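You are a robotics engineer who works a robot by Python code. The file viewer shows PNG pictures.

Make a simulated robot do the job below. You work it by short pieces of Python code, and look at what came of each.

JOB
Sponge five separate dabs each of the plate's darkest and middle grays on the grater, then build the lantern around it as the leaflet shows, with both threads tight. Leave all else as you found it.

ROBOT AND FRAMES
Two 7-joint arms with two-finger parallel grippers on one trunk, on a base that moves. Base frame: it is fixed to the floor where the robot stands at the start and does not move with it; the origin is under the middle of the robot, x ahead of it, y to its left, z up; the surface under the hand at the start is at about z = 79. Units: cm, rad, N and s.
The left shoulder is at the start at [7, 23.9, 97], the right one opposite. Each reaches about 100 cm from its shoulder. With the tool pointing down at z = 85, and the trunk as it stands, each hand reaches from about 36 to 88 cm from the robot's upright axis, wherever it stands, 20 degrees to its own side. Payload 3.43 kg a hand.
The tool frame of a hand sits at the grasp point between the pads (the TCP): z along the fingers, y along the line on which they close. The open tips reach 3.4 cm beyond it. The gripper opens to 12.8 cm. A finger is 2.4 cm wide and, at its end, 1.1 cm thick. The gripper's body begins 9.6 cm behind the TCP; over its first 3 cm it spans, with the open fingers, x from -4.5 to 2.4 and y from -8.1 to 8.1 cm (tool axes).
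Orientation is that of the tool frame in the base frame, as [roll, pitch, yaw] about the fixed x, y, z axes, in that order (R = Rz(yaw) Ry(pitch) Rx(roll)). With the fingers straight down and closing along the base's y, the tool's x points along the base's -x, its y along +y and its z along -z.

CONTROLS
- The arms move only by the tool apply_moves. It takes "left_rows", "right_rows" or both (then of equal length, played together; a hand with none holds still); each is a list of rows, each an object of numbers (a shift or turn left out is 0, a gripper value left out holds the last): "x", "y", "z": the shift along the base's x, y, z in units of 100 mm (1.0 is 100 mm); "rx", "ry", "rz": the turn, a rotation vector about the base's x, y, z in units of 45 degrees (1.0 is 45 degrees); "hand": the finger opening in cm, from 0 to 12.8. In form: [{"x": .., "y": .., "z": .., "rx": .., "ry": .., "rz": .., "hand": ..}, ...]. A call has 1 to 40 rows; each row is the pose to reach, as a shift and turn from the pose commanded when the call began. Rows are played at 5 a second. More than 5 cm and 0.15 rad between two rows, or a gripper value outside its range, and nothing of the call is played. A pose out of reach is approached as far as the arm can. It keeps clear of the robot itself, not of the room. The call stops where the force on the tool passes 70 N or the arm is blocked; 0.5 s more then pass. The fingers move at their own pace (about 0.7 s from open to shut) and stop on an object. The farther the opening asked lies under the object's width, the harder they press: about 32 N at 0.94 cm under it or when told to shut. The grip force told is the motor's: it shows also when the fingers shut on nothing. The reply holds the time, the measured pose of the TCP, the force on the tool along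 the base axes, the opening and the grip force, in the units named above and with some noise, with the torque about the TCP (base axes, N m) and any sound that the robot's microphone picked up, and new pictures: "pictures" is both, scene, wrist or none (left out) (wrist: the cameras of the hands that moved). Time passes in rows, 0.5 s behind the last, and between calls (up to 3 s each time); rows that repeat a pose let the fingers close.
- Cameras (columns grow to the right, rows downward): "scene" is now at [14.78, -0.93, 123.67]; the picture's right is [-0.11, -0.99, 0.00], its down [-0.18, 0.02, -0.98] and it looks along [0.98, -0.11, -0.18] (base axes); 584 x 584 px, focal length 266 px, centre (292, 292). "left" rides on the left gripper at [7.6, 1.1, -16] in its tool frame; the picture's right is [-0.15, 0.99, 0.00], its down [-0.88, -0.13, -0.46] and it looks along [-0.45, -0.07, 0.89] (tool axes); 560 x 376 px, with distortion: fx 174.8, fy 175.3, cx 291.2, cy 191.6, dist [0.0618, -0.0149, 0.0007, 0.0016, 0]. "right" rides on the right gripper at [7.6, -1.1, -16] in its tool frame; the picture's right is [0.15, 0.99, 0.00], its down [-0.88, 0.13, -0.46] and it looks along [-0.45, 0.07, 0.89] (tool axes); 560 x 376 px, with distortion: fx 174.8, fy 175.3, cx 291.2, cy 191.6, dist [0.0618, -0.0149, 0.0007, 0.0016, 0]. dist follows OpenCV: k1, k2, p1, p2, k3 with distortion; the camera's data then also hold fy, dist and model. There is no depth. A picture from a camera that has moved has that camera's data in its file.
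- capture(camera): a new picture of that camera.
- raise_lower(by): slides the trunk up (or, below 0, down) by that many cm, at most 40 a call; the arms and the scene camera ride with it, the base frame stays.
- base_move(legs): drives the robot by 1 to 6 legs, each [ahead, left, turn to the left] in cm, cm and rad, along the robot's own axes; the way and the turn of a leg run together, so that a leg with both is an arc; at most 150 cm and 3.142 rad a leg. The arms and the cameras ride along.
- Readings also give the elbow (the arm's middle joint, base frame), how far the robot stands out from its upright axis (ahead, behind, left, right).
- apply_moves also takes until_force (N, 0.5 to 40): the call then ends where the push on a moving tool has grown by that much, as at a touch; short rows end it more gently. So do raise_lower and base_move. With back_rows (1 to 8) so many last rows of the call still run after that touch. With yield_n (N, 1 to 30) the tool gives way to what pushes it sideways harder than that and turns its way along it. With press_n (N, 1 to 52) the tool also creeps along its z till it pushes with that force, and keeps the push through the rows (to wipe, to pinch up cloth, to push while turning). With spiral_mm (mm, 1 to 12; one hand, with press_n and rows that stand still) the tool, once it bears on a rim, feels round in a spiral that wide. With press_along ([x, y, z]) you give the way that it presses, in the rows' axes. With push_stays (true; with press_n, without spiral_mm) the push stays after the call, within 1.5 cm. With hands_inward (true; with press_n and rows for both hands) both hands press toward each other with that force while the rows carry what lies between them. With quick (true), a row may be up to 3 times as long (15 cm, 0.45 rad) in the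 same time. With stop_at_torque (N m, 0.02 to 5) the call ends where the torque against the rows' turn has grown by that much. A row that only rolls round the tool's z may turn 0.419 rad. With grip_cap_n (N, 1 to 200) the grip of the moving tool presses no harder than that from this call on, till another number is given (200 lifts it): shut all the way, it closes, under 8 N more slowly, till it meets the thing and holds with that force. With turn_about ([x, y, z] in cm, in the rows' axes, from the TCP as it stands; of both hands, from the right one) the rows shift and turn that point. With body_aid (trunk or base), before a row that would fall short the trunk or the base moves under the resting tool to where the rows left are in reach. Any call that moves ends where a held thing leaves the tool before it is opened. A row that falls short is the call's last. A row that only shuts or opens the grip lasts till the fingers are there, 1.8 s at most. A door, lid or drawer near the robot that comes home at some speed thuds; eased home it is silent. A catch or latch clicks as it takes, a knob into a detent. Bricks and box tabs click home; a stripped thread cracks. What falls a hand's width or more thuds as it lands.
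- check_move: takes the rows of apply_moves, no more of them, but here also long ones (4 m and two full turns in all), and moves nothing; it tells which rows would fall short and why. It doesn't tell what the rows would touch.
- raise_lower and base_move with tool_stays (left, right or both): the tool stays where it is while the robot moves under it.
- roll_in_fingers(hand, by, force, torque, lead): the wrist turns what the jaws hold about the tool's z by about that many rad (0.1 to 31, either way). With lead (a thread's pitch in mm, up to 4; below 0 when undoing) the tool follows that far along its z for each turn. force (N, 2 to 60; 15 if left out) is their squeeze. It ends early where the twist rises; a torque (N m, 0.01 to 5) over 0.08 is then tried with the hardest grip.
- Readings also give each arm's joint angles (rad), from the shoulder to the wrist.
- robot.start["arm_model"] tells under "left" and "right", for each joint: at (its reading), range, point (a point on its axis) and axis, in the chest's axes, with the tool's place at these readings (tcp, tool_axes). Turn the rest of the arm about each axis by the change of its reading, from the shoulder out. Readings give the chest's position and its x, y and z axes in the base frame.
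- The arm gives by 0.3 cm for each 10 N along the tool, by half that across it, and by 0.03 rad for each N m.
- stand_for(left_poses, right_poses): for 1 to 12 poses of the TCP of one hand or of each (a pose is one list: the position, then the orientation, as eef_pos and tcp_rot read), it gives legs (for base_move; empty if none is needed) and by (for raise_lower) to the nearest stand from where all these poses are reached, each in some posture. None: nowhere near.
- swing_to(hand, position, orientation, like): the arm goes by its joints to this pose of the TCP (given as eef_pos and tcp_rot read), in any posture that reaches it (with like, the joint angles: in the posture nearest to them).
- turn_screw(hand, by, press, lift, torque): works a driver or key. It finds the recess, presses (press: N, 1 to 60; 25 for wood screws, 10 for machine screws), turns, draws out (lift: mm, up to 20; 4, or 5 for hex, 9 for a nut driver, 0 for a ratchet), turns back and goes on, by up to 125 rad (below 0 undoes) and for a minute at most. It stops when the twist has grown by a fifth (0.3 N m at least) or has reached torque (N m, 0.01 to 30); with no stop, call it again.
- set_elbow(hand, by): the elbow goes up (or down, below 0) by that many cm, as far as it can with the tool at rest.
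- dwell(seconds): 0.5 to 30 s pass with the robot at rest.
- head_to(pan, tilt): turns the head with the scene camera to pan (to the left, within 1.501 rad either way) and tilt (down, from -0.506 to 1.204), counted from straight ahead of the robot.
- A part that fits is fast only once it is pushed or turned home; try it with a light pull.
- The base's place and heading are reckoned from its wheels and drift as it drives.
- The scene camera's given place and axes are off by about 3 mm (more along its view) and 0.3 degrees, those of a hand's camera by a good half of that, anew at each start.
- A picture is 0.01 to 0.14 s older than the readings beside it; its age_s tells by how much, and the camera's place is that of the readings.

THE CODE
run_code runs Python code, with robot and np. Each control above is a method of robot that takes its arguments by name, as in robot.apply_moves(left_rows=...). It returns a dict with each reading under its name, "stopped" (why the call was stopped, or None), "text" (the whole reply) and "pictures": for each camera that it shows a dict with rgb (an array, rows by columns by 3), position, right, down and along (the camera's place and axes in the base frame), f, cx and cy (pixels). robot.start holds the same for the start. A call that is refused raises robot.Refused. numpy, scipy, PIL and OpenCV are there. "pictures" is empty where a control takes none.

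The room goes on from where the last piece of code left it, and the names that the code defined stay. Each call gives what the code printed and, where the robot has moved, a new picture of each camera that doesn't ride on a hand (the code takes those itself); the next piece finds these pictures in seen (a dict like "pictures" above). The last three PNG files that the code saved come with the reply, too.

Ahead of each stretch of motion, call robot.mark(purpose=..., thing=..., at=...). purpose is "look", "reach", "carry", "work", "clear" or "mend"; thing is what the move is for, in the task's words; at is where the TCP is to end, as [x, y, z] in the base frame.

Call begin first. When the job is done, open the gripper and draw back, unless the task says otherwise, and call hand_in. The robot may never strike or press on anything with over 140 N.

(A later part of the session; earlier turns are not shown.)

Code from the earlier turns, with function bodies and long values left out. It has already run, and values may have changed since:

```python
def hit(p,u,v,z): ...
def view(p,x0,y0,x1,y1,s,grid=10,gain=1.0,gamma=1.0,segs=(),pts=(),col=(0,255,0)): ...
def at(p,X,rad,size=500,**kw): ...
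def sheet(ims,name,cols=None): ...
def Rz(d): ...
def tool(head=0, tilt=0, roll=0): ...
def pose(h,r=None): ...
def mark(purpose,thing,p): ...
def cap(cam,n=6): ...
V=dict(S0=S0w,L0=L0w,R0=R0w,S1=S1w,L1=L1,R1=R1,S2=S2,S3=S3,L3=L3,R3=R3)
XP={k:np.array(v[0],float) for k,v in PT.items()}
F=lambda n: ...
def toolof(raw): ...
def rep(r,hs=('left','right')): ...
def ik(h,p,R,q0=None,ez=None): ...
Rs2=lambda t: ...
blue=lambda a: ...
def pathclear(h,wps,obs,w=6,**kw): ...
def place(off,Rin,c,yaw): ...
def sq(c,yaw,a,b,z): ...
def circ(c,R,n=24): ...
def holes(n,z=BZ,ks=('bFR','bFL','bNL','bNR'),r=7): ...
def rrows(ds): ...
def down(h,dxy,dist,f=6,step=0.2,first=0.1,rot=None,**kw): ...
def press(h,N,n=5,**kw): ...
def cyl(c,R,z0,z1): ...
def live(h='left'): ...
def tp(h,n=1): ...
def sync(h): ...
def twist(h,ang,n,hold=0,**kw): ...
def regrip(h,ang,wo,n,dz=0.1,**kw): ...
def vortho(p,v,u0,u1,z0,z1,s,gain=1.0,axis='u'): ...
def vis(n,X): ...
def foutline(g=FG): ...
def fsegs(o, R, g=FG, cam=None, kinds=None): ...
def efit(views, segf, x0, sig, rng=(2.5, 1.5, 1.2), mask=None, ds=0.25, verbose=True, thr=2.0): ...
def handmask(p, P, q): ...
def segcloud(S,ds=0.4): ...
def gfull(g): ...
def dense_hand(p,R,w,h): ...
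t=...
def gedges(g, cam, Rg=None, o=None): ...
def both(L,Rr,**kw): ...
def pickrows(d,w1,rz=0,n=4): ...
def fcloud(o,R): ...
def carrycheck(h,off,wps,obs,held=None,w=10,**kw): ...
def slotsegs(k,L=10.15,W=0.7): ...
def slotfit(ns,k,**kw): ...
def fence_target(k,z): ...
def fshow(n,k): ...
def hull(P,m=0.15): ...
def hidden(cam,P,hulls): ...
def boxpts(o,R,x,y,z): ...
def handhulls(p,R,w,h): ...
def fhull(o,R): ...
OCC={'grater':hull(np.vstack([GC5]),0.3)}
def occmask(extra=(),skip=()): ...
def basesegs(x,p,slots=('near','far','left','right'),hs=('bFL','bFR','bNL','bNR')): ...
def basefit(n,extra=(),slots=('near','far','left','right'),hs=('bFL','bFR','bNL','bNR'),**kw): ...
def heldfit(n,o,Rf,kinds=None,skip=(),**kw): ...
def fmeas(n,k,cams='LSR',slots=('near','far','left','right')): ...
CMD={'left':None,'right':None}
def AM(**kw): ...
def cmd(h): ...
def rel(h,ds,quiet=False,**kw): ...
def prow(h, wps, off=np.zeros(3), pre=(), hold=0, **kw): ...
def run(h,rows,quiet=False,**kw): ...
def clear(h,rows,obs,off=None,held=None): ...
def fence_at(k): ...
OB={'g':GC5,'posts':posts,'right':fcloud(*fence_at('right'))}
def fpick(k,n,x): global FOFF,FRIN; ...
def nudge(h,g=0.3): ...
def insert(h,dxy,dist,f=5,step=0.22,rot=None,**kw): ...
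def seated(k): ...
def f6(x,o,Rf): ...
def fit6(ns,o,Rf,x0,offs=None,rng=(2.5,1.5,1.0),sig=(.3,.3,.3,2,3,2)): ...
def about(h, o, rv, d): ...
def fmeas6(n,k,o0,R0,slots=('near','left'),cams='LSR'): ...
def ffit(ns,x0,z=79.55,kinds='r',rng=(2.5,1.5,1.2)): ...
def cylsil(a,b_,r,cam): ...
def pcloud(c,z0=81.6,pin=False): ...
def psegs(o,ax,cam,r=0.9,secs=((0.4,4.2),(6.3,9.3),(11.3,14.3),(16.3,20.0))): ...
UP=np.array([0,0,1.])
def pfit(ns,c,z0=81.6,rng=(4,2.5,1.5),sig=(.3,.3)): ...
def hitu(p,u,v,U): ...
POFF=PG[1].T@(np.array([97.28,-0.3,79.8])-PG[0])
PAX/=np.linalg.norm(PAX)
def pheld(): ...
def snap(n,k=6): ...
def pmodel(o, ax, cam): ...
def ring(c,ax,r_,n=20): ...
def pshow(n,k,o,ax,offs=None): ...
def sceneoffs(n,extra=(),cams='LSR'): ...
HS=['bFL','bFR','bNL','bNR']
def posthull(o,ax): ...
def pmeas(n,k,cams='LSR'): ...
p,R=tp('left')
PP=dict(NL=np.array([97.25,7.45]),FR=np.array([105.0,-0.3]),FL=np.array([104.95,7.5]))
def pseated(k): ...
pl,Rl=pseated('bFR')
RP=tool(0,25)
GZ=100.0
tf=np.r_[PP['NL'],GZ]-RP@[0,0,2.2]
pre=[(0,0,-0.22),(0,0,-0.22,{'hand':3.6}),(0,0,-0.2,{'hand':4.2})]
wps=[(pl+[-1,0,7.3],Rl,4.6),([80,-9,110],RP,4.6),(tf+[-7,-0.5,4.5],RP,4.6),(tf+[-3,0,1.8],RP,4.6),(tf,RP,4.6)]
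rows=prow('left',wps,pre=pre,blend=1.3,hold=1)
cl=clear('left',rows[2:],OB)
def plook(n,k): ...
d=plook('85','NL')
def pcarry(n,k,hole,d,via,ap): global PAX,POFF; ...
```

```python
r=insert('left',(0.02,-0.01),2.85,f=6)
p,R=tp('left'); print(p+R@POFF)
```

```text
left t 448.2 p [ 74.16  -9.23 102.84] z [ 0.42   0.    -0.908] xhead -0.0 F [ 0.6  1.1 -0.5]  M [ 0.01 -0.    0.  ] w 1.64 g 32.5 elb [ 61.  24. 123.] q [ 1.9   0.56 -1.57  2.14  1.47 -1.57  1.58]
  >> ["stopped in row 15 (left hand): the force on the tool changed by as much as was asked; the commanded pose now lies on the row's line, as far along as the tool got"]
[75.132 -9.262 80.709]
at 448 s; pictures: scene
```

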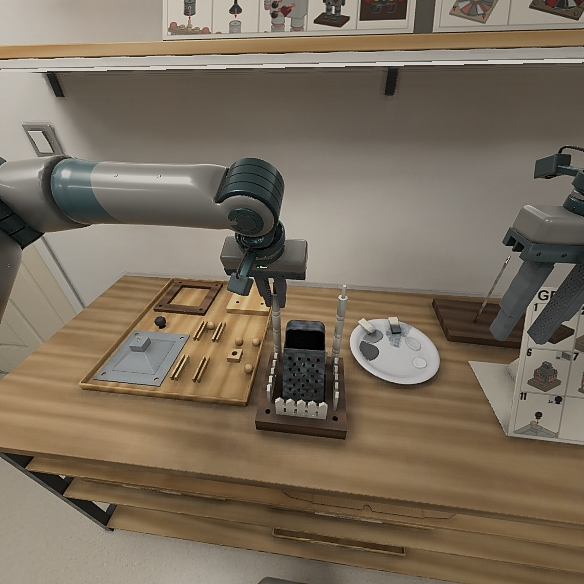

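```python
print(hit(F('L85'),255.8,142.2,81.6),hit(F('L80'),327.8,130.3,81.6),hit(F('L82'),328.5,122.3,81.6))
for k,ns in (('FR',['L85','S85']),('FL',['L80','L82','S85'])): print(k); pfit(ns,PP[k])
def pfetch(n,hole,k,via):
    pl,Rl=pseated(hole)
    tf=np.r_[PP[k],GZ]-RP@[0,0,2.2]
    pre=[(0,0,0,{'hand':3.6}),(0,0,0.05,{'hand':4.2})]
    wps=[(pl+[-0.5,0,7.3],Rl,4.6)]+[(v,RP,4.6) for v in via]+[(tf+[-9,0,3.5],RP,4.6),(tf+[-3,0,1.3],RP,4.6),(tf,RP,4.6)]
    rows=prow('left',wps,pre=pre,blend=1.3,hold=1); cl=clear('left',rows[1:],OB); print(len(rows),cl)
    assert min(v[0] for v in cl.values())>0.85
    mark('reach','post',tf)
    r=run('left',rows); nudge('left'); return plook(n,k)
PP['FR']=np.array([105.1,-0.22]); OB['pFR']=pcloud(PP['FR'])
d=pfetch('87','bFL','FR',[[82,-3.5,109.5]])
```

```text
[104.829  -0.154  81.6  ] [104.355   7.575  81.6  ] [104.643   7.806  81.6  ]
FR
fit [104.779  -0.291   0.631] res 0.58 [50, 106]
FL
fit [106.352   8.012   0.881] res 0.43 [47, 91, 88]
17 {'g': [4.4, 1], 'right': [15.8, 1], 'far': [12.1, 1], 'near': [17.5, 1], 'pFR': [1.4, 13], 'pFL': [2.5, 14], 'left': [12.4, 1], 'bFR': [8.5, 1], 'bFL': [1.2, 1]}
left t 452.2 p [104.04  -0.28 102.05] z [ 0.42   0.001 -0.908] xhead -0.1 F [ 0.7  0.1 -0.8]  M [0.01 0.01 0.01] w 4.58 g 0.0 elb [ 65.  18. 119.] q [ 1.76  0.39 -1.58  1.04  1.42 -1.36  0.66]
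fit [105.106  -0.326   0.842] res 0.34 [95]
post - pads [ 0.16  0.   -0.05] cmd [ 0.04  0.03 -0.02]
at 452 s; pictures: scene, a.png
```

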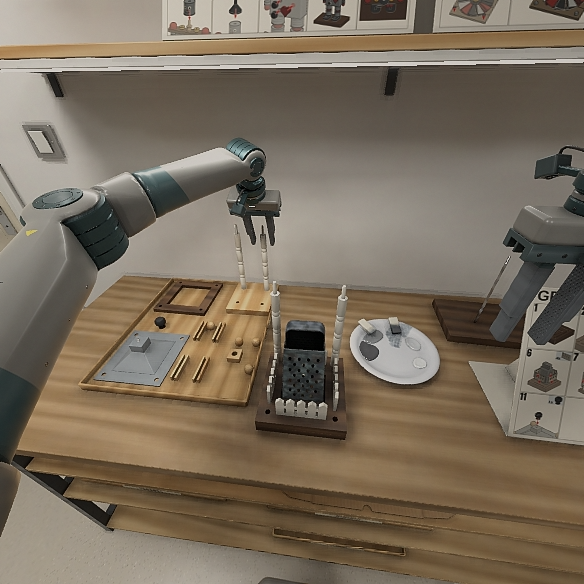

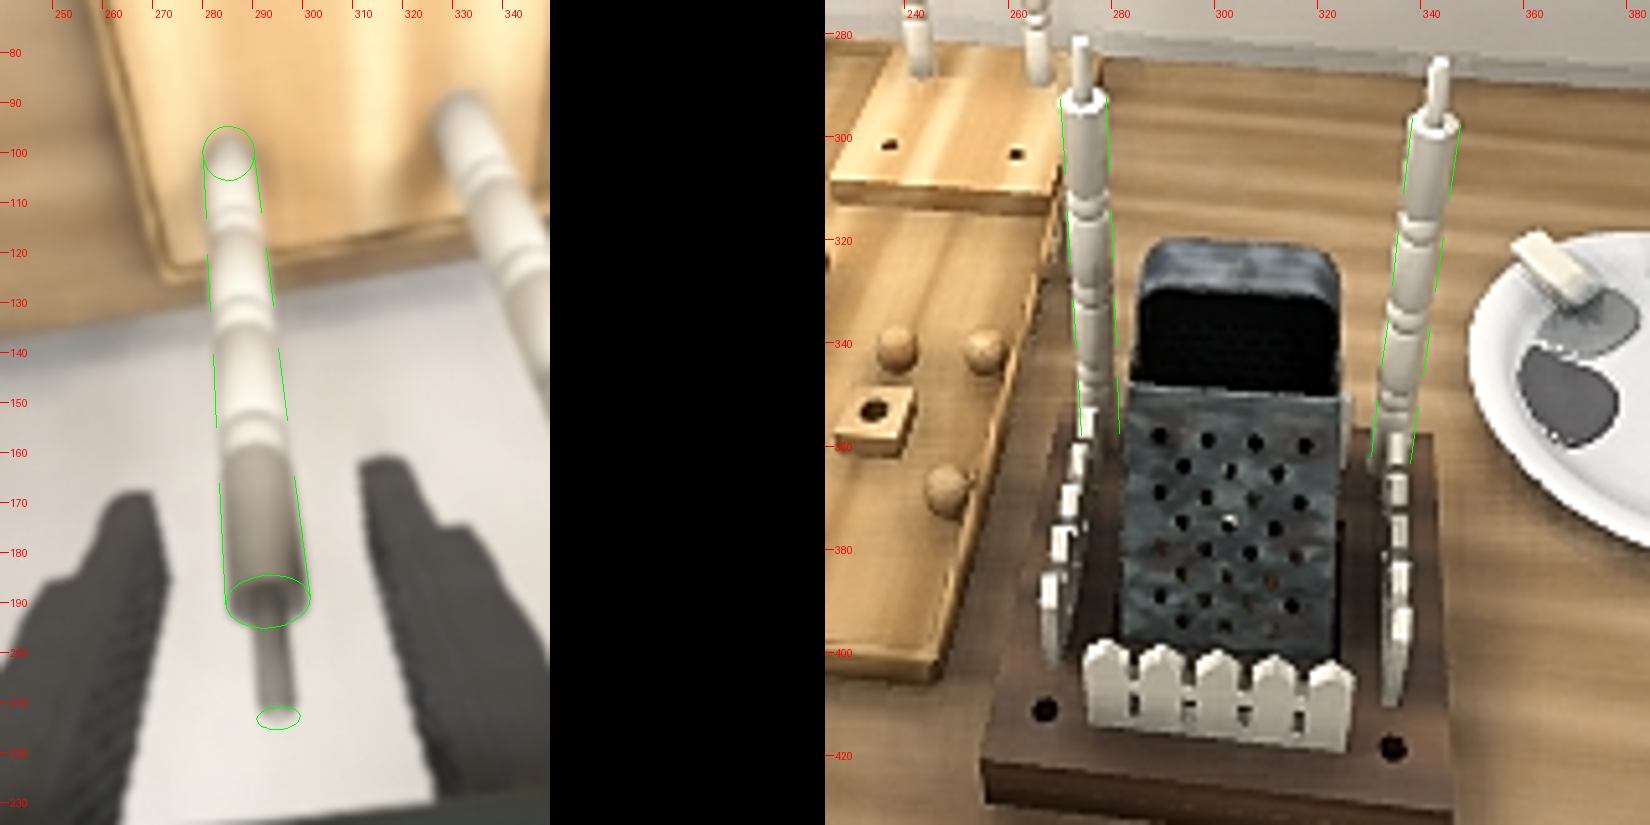

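```python
pl,Rl=cmd('left')
for X in ([58.5,-8,84.6],[58.5,-21,84.6],[61.65,-22.83,80.8],[61.56,-9.25,80.8]): print(ik('left',np.array(X)-RP@POFF,RP))
t=robot.check_move(left_rows=prow('left',[([86,-1,84.6],RP),([65,-3.5,84.6],RP),([58.5,-8,84.6],RP),([58.5,-21,84.6],RP),([61.65,-22.83,84.6],RP),([61.65,-22.83,80.8],RP)],POFF,blend=0.8))['text']; print(t)
if 'every row' in t: o,ax=pcarry('88','FR','bNR',d,[[86,-1,84.6],[65,-3.5,84.8],[58.3,-8,84.8]],[-3.2,1.5])
```

```text
Traceback (most recent call last):
  File "code149", line 2, in <module>
    for X in ([58.5,-8,84.6],[58.5,-21,84.6],[61.65,-22.83,80.8],[61.56,-9.25,80.8]): print(ik('left',np.array(X)-RP@POFF,RP))
                                                                                            ~~^^^^^^^^^^^^^^^^^^^^^^^^^^^^^^^
  File "code31", line 17, in ik
    s=least_squares(f,q0); a,B,pts=fk(h,s.x); return s.x.round(2),pts[3].round(0),pts[5].round(0),round(np.linalg.norm(a-p),2)
  File "code31", line 16, in f
    a,B,pts=fk(h,q); return np.r_[a-p,30*Rot.from_matrix(B@R.T).as_rotvec(),0.05*(q-q0),[] if ez is None else [0.1*(pts[3][2]-ez)]]
            ~~^^^^^
  File "code31", line 7, in fk
    m=AM[h]; R=np.eye(3); t=np.zeros(3); pts=[]
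      ~~^^^
TypeError: 'function' object is not subscriptable
at 452 s; pictures: none, as the robot has not moved
```

```python
AMV=AM; AM=robot.start['arm_model']
def rel(h,ds,quiet=False,**kw):
    r=AMV(**{h+'_rows':rrows(ds)},**kw)
    if not quiet: rep(r,h)
    return r
def run(h,rows,quiet=False,**kw):
    t=robot.check_move(**{h+'_rows':rows})['text']
    assert 'every row' in t, t
    r=AMV(**{h+'_rows':rows},**kw)
    if not quiet: rep(r,h)
    return r
def press(h,N,n=5,**kw):
    z0=pose(h)[0]; r=AMV(**{h+'_rows':[{}]*n},press_n=N,**kw); rep(r,h); print('   moved',(pose(h)[0]-z0).round(2)); return r
for X in ([58.5,-8,84.6],[58.5,-21,84.6],[61.65,-22.83,80.8],[61.56,-9.25,80.8]): print(ik('left',np.array(X)-RP@POFF,RP))
t=robot.check_move(left_rows=prow('left',[([86,-1,84.6],RP),([65,-3.5,84.6],RP),([58.5,-8,84.6],RP),([58.5,-21,84.6],RP),([61.65,-22.83,84.6],RP),([61.65,-22.83,80.8],RP)],POFF,blend=0.8))['text']; print(t)
if 'every row' in t: o,ax=pcarry('88','FR','bNR',d,[[86,-1,84.6],[65,-3.5,84.8],[58.3,-8,84.8]],[-3.2,1.5])
```

```text
(array([ 2.19,  0.56, -1.54,  2.53,  1.76, -1.51,  1.97]), array([ 56.,  24., 134.]), array([ 47.,  -8., 128.]), np.float64(0.0))
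(array([ 2.18,  0.2 , -1.54,  2.32,  1.74, -1.5 ,  2.12]), array([ 60.,   9., 136.]), array([ 47., -21., 128.]), np.float64(0.0))
(array([ 2.03,  0.16, -1.55,  2.26,  1.6 , -1.57,  2.1 ]), array([ 64.,   8., 130.]), array([ 51., -23., 124.]), np.float64(0.0))
(array([ 2.03,  0.53, -1.56,  2.5 ,  1.61, -1.57,  1.97]), array([ 60.,  23., 129.]), array([ 51.,  -9., 124.]), np.float64(0.0))
left hand would fall short: row 15 (row 15: joint 4 at its end (1 is at the shoulder); short by 0.8 cm and 0.0 rad; another posture of the arm reaches the last pose; with body_aid the robot looks for a place from which the rows are in reach)
at 452 s; pictures: scene
```

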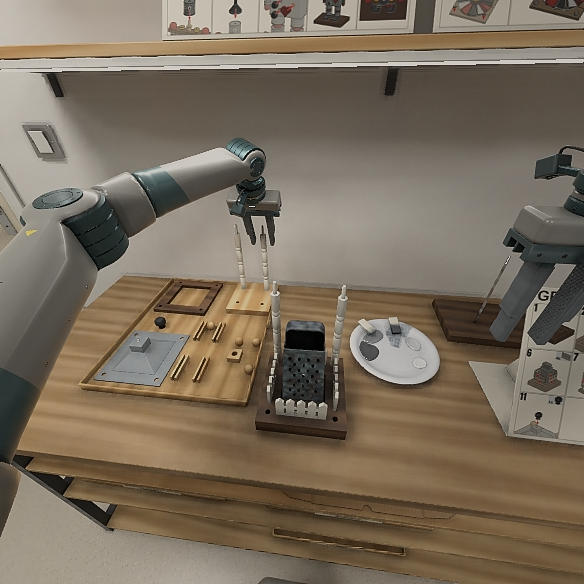

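```python
def pcarry(n,k,hole,d,via,ap,hd=0,dry=False):
    global POFF,PAX
    POFF=np.array([8.42,0,20.55]); PAX=np.array([-0.4226,0,-0.9063])
    Rt=tool(hd,25); c=np.r_[XP[hole][:2],83.05]
    def mkrows():
        pl,Rl=cmd('left'); f0=pl+Rl@POFF
        pre=[(0,0,z) for z in (0.3,0.8,1.4,2.1,2.6)]
        wps=[(f0+[-2,0,3.4],RP)]+[(v[:3],tool(v[3],25)) for v in via]+[(c+np.r_[ap,1.6],Rt),(c+[0,0,1.5],Rt),(c,Rt)]
        return prow('left',wps,POFF,pre=pre,blend=0.8,hold=1)
    rows=mkrows(); ob={a:b_ for a,b_ in OB.items() if a!='p'+k}
    cl=clear('left',rows,ob,held=pheld()); t=robot.check_move(left_rows=rows)['text']; print(len(rows),cl,t)
    assert min(min(v[0],v[2]) for v in cl.values())>0.7 and 'every row' in t
    if dry: return
    d=np.array([d[0]*0.6,d[1]*0.85,d[2]*0.5])
    r=rel('left',[(*d*0.7,{'hand':3.4}),(*d,{'hand':2.5}),(*d,{'hand':0}),(*d,),(*d,),(*d,)]); nudge('left')
    assert 1.5<r['left_width']<1.8
    OB.pop('p'+k)
    mark('carry','post',c-Rt@POFF-[0,0,2.2])
    r=run('left',mkrows()); nudge('left'); snap(n); return pmeas(n,hole)
o,ax=pcarry('88','FR','bNR',d,[[86,-1,84.6,-20],[65,-3.5,84.8,-60],[58.3,-8,84.8,-70]],[-3.2,1.5],hd=-60)
```

```text
28 {'g': [3.7, 26, 3.5, 26], 'right': [14.0, 26, 1.0, 26], 'far': [17.2, 13, 7.7, 15], 'near': [14.0, 27, 0.7, 25], 'pFL': [2.6, 1, 5.9, 1], 'left': [15.9, 21, 2.8, 19], 'bFR': [8.9, 26, 11.8, 26], 'bFL': [2.9, 14, 5.1, 14]} every row is in reach
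Traceback (most recent call last):
  File "code151", line 20, in <module>
    o,ax=pcarry('88','FR','bNR',d,[[86,-1,84.6,-20],[65,-3.5,84.8,-60],[58.3,-8,84.8,-70]],[-3.2,1.5],hd=-60)
         ~~~~~~^^^^^^^^^^^^^^^^^^^^^^^^^^^^^^^^^^^^^^^^^^^^^^^^^^^^^^^^^^^^^^^^^^^^^^^^^^^^^^^^^^^^^^^^^^^^^^
  File "code151", line 12, in pcarry
    assert min(min(v[0],v[2]) for v in cl.values())>0.7 and 'every row' in t
           ^^^^^^^^^^^^^^^^^^^^^^^^^^^^^^^^^^^^^^^^^^^^^^^^^^^^^^^^^^^^^^^^^
AssertionError
at 452 s; pictures: scene
```

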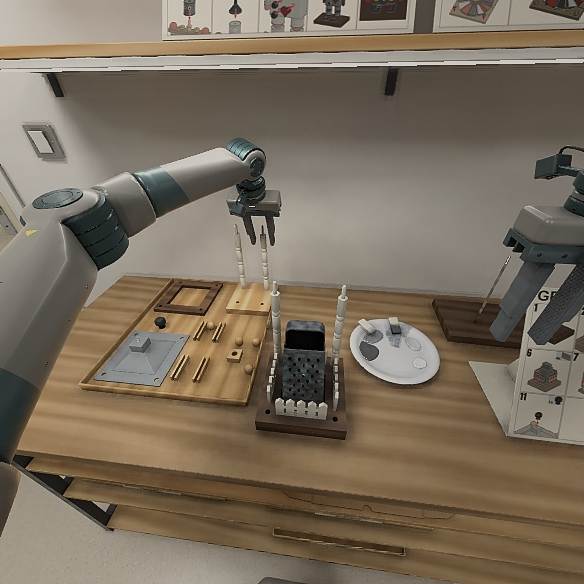

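```python
o,ax=pcarry('88','FR','bNR',d,[[86,-1,84.6,-20],[65,-3.5,84.8,-60],[58.0,-8,84.8,-70]],[-3.8,-1.2],hd=-60)
```

```text
29 {'g': [3.7, 28, 3.5, 28], 'right': [14.0, 28, 1.0, 28], 'far': [17.2, 13, 7.7, 15], 'near': [14.0, 28, 1.0, 28], 'pFL': [2.6, 1, 5.9, 1], 'left': [15.9, 21, 2.9, 19], 'bFR': [8.9, 28, 11.8, 27], 'bFL': [3.0, 14, 5.1, 14]} every row is in reach
left t 454.3 p [104.11  -0.29 102.  ] z [ 0.427 -0.002 -0.904] xhead -0.1 F [-0.3 -0.   0. ] Fm [-0.27 -0.    0.09] M [0.   0.   0.03] w 1.67 g 31.3 elb [ 65.  18. 119.] q [ 1.75  0.39 -1.58  1.04  1.42 -1.36  0.67]
left t 460.6 p [ 61.05 -21.89 105.21] z [ 0.216 -0.369 -0.904] xhead -59.9 F [ 0.9  0.5 -0.9]  M [-0.01 -0.03  0.02] w 1.67 g 32.2 elb [ 62.  20. 126.] q [ 1.93  0.44 -1.44  2.29  1.66 -1.27  0.87]
{'left': [-0.22, -0.12], 'scene': [-0.02, 0.05], 'right': [-0.12, -0.12]}
fit [ 0.382 -0.007 -0.514  0.086  0.93 ] res 0.28 [44, 68, 49]
LSR tip - hole [ 0.49 -0.14  0.5 ] lean deg [-1.64  0.5 ]
fit [ 0.053  0.05  -0.105  0.012  0.945] res 0.20 [69, 73]
SR tip - hole [ 0.16 -0.08  0.5 ] lean deg [-0.47  0.28]
fit [-0.083  0.87  -0.359  0.635  0.81 ] res 0.20 [86, 57]
LR tip - hole [0.03 0.74 0.5 ] lean deg [-1.19  2.07]
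at 461 s; pictures: scene, a.png
```

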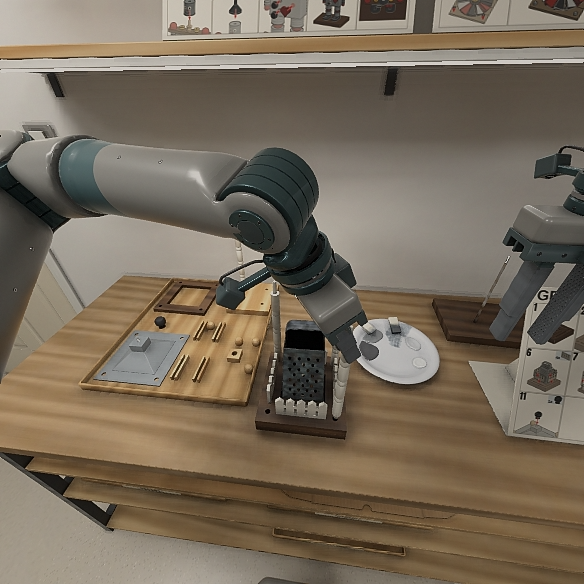

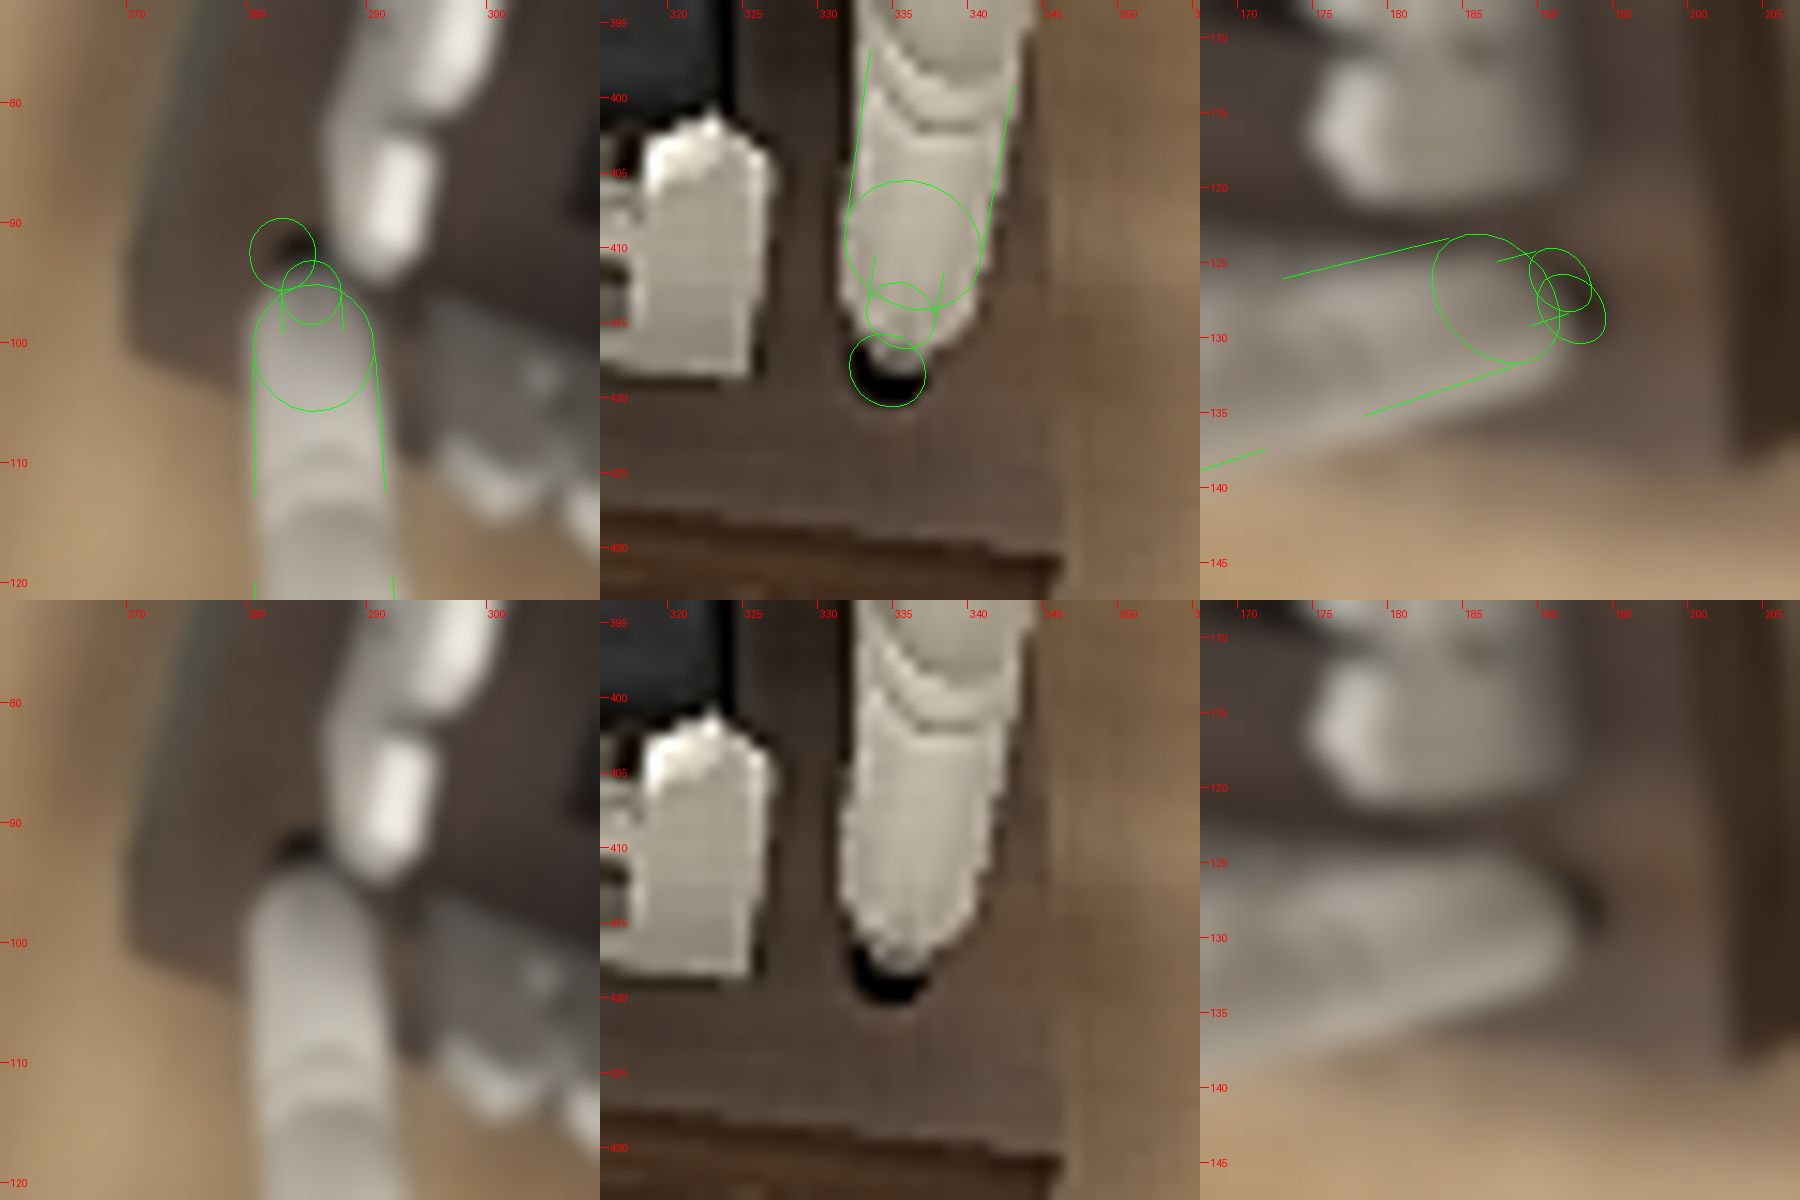

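```python
r=insert('left',(-0.09,0.08),2.85,f=6)
p,R=tp('left'); print(p+R@POFF)
```

```text
left t 463.9 p [ 60.97 -21.82 103.07] z [ 0.216 -0.369 -0.904] xhead -59.9 F [-0.7  0.7 -0.3]  M [ 0.   -0.04  0.01] w 1.67 g 31.8 elb [ 63.  20. 124.] q [ 1.9   0.44 -1.47  2.32  1.6  -1.26  0.9 ]
  >> ["stopped in row 14 (left hand): the force on the tool changed by as much as was asked; the commanded pose now lies on the row's line, as far along as the tool got"]
[ 61.62  -22.969  80.903]
at 464 s; pictures: scene
```

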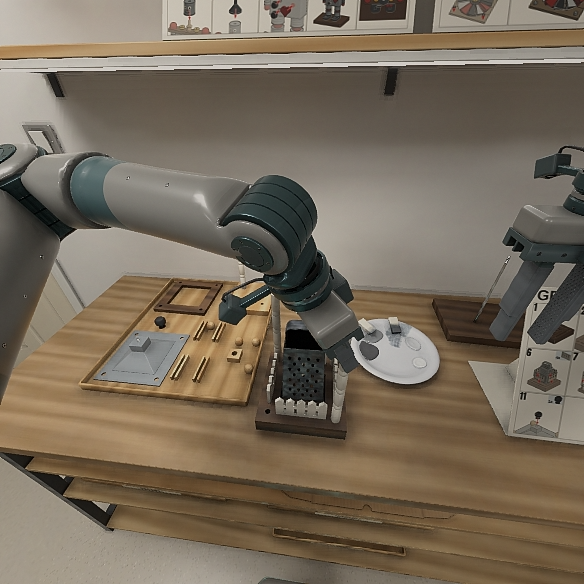

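```python
PP['FL']=np.array([105.05,7.5]); OB['pFL']=pcloud(PP['FL'])
def pfetch(n,hole,k,via):
    pl,Rl=pseated(hole)
    tf=np.r_[PP[k],GZ]-RP@[0,0,2.2]
    pre=[(0,0,0,{'hand':3.6}),(0,0,0.05,{'hand':4.2})]
    wps=[(pl+[-0.5,0.8,7.3],Rl,4.6)]+[(v[:3],tool(v[3],25),4.6) for v in via]+[(tf+[-9,0,3.5],RP,4.6),(tf+[-3,0,1.3],RP,4.6),(tf,RP,4.6)]
    rows=prow('left',wps,pre=pre,blend=1.3,hold=1); cl=clear('left',rows[1:],OB); print(len(rows),cl)
    assert min(v[0] for v in cl.values())>0.85
    mark('reach','post',tf)
    r=run('left',rows); nudge('left'); return plook(n,k)
d=pfetch('89','bNR','FL',[[67,-9,112,-40],[82,3,109.5,-10]])
```

```text
24 {'g': [3.7, 1], 'right': [12.4, 1], 'far': [16.5, 1], 'near': [12.4, 1], 'pFL': [1.4, 20], 'left': [16.5, 1], 'bFR': [9.2, 1], 'bFL': [3.1, 10], 'bNR': [1.1, 1]}
left t 469.2 p [104.01   7.68 101.87] z [ 0.415 -0.005 -0.91 ] xhead -0.1 F [-0.5 -0.2  0.6]  M [-0.01 -0.02  0.02] w 4.53 g 0.0 elb [ 64.  22. 119.] q [ 1.77  0.5  -1.61  1.04  1.47 -1.33  0.55]
fit [105.057   7.719   0.855] res 0.21 [89]
post - pads [0.12 0.1  0.09] cmd [ 0.03 -0.05  0.03]
at 469 s; pictures: scene, a.png
```

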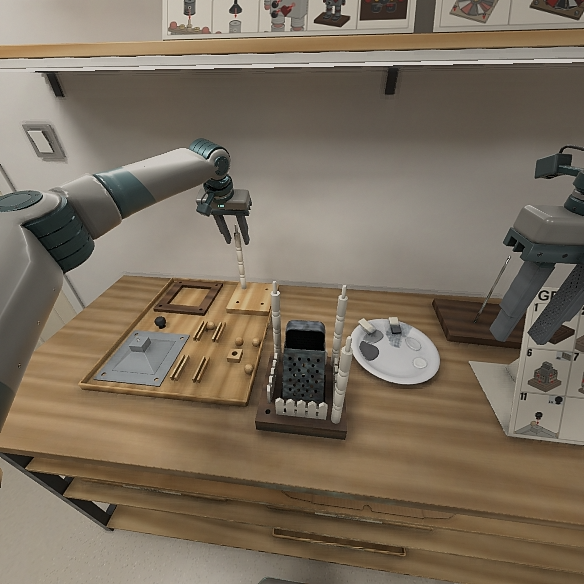

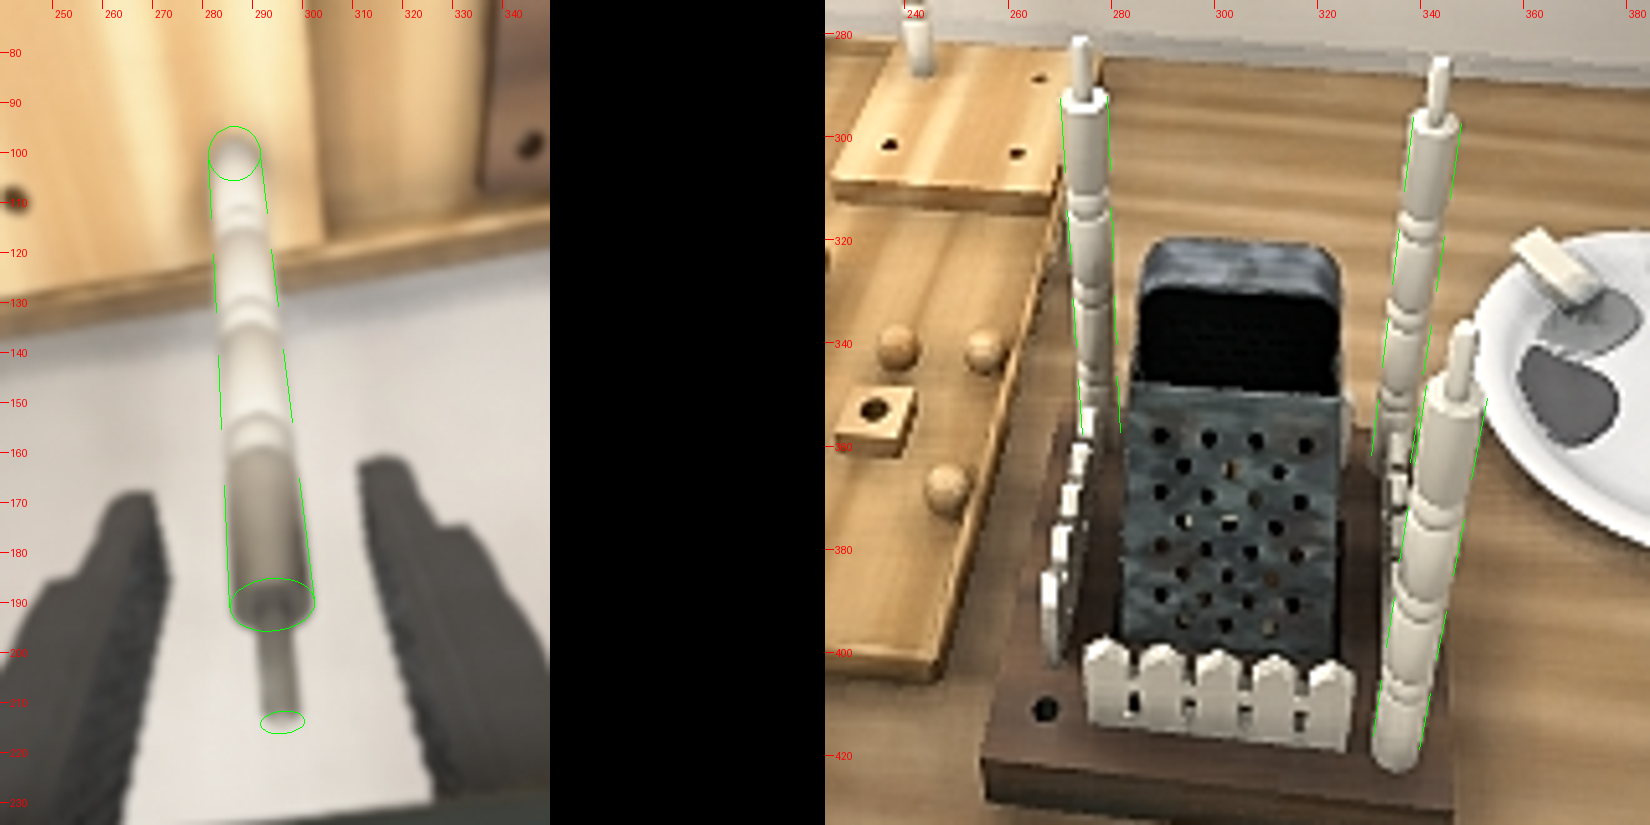

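```python
o,ax=pcarry('90','FL','bNL',d,[[86,3,84.8,-25],[67,-2.5,84.8,-65]],[0,3.6],hd=-75)
```

```text
23 {'g': [4.4, 22, 3.5, 22], 'right': [19.3, 22, 12.6, 21], 'far': [17.7, 22, 9.5, 15], 'near': [14.3, 22, 1.0, 22], 'left': [13.9, 22, 1.0, 21], 'bFR': [15.5, 21, 17.4, 21], 'bFL': [5.3, 14, 6.9, 15], 'bNR': [10.8, 21, 11.8, 21]} every row is in reach
left t 470.9 p [104.15   7.71 101.96] z [ 0.421 -0.005 -0.907] xhead -0.1 F [1.2 0.7 0.6] Fm [-0.14 -0.06  0.02] M [-0.03 -0.04  0.01] w 1.65 g 32.3 elb [ 64.  22. 119.] q [ 1.77  0.5  -1.61  1.04  1.47 -1.33  0.55]
left t 475.7 p [ 61.3   -8.21 105.36] z [ 0.107 -0.41  -0.906] xhead -75.2 F [ 0.2  0.2 -0.4]  M [-0.01 -0.01  0.  ] w 1.65 g 31.8 elb [ 54.  34. 121.] q [ 1.87  0.85 -1.4   2.34  1.9  -1.28  0.23]
{'left': [0.09, -0.14], 'scene': [-0.02, 0.08], 'right': [0.06, -0.18]}
fit [ 0.026 -0.152  0.019  0.042  0.934] res 0.19 [65, 73, 63]
LSR tip - hole [ 0.06 -0.31  0.64] lean deg [0.13 0.32]
fit [ 0.076 -0.138 -0.018  0.031  0.912] res 0.19 [74, 71]
SR tip - hole [ 0.11 -0.29  0.64] lean deg [0.02 0.29]
fit [-0.103  0.816 -0.215  0.366  0.915] res 0.26 [66, 65]
LR tip - hole [-0.07  0.66  0.64] lean deg [-0.54  1.25]
at 476 s; pictures: scene, a.png
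```

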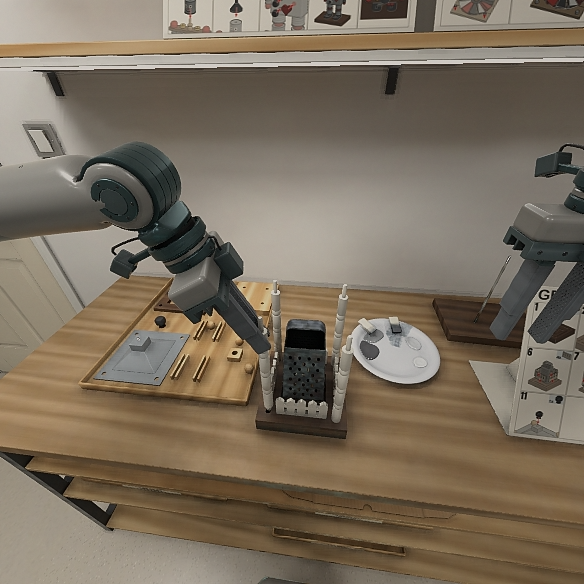

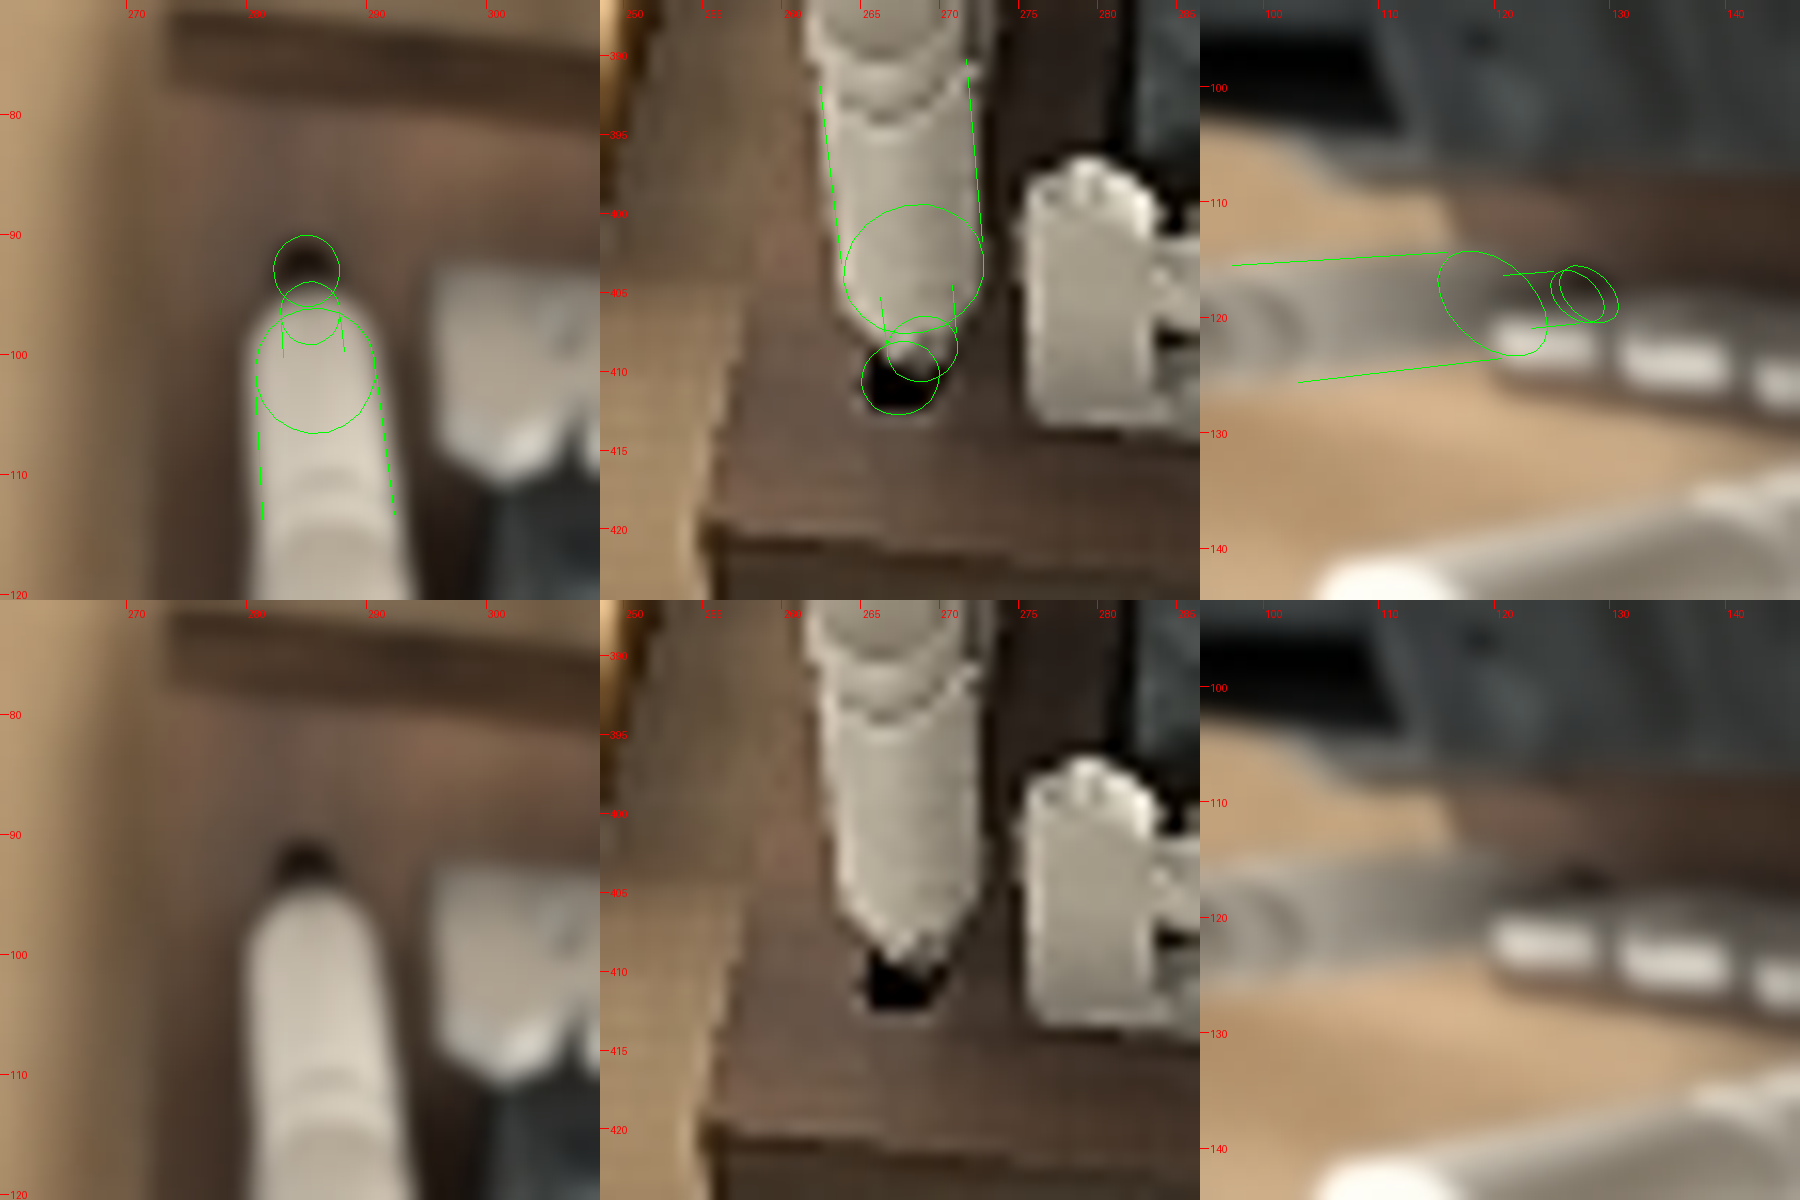

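```python
r=insert('left',(-0.06,0.23),3.0,f=6)
p,R=tp('left'); print(p+R@POFF)
```

```text
left t 479.1 p [ 61.26  -8.06 102.94] z [ 0.106 -0.409 -0.906] xhead -75.1 F [-0.3  1.1 -0.1]  M [ 0.03 -0.03 -0.01] w 1.65 g 32.1 elb [ 54.  35. 119.] q [ 1.83  0.86 -1.41  2.37  1.84 -1.26  0.24]
  >> ["stopped in row 15 (left hand): the force on the tool changed by as much as was asked; the commanded pose now lies on the row's line, as far along as the tool got"]
[61.513 -9.154 80.846]
at 479 s; pictures: scene
```

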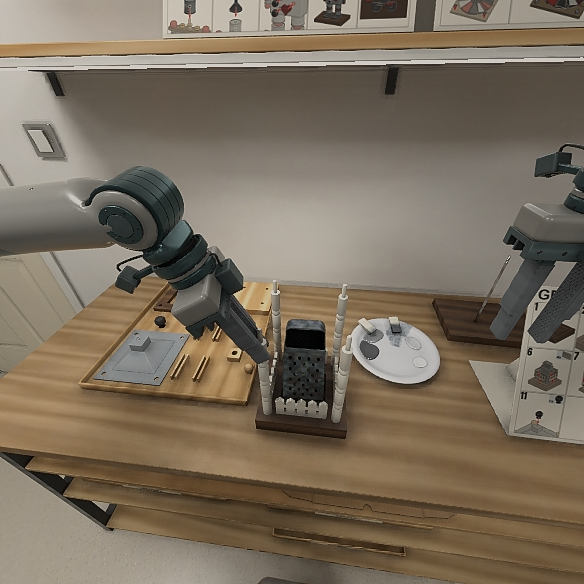

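```python
def loop(s): return [[a,b_] for a,b_ in zip(s[:-1],s[1:])]
def framesegs(o,Rf,g,cam=None,holes_=True,lower=True):
    # o: centre of the top face; g: outer, inner, thickness, hole radius
    S=loop([o+Rf@q for q in sq([0,0],0,g[0],g[0],0)])+loop([o+Rf@q for q in sq([0,0],0,g[1],g[1],0)])
    if lower and cam is not None:
        c=Rf.T@(cam-o)
        for ax_ in (0,1):
            for s in (-1,1):
                e=np.zeros(3); e[ax_]=s; t=np.zeros(3); t[1-ax_]=1
                if c@e>g[0]/2+0.25*abs(c[2]): S.append([o+Rf@(e*g[0]/2+k*t*g[0]/2-[0,0,g[2]]) for k in (-1,1)])
                if c@e<g[1]/2-0.25*abs(c[2]): S.append([o+Rf@(e*g[1]/2+k*t*(g[1]/2-1.5)-[0,0,g[2]]) for k in (-1,1)])
    if holes_:
        for a in (-1,1):
            for b_ in (-1,1): S+=loop([o+Rf@q for q in circ([6.8*a,6.8*b_,0],g[3],10)])
    return S
ns=['L68','L73','L69','L75b','L78','L80','L85','L89','L50','S89','S78']
ms=lambda p,X,q:handmask(p,X,q)
x=efit([F(n) for n in ns],lambda x,p:framesegs(x[:3],Rz(x[3]),x[4:],p['position']),[100.2,25.3,80.85,-0.6,17,11,1.25,0.48],[.3,.3,.2,1,.5,.5,.2,.05],rng=(4,2.5,1.5,1.2),mask=ms,ds=0.3)
FRM=x.copy()
ims=[]
for n in ('L68','L73','L85','S89'):
    P=F(n); ims.append(at(P,x[:3],12,800,segs=framesegs(x[:3],Rz(x[3]),x[4:],P['position'])))
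sheet(ims,'a.png',2)
```

```text
fit [100.132  25.051  80.937  -0.863  17.137  10.85    0.914   0.476] res 0.32 [173, 299, 166, 26, 97, 404, 426, 200, 106, 462, 446]
at 479 s; pictures: a.png
```

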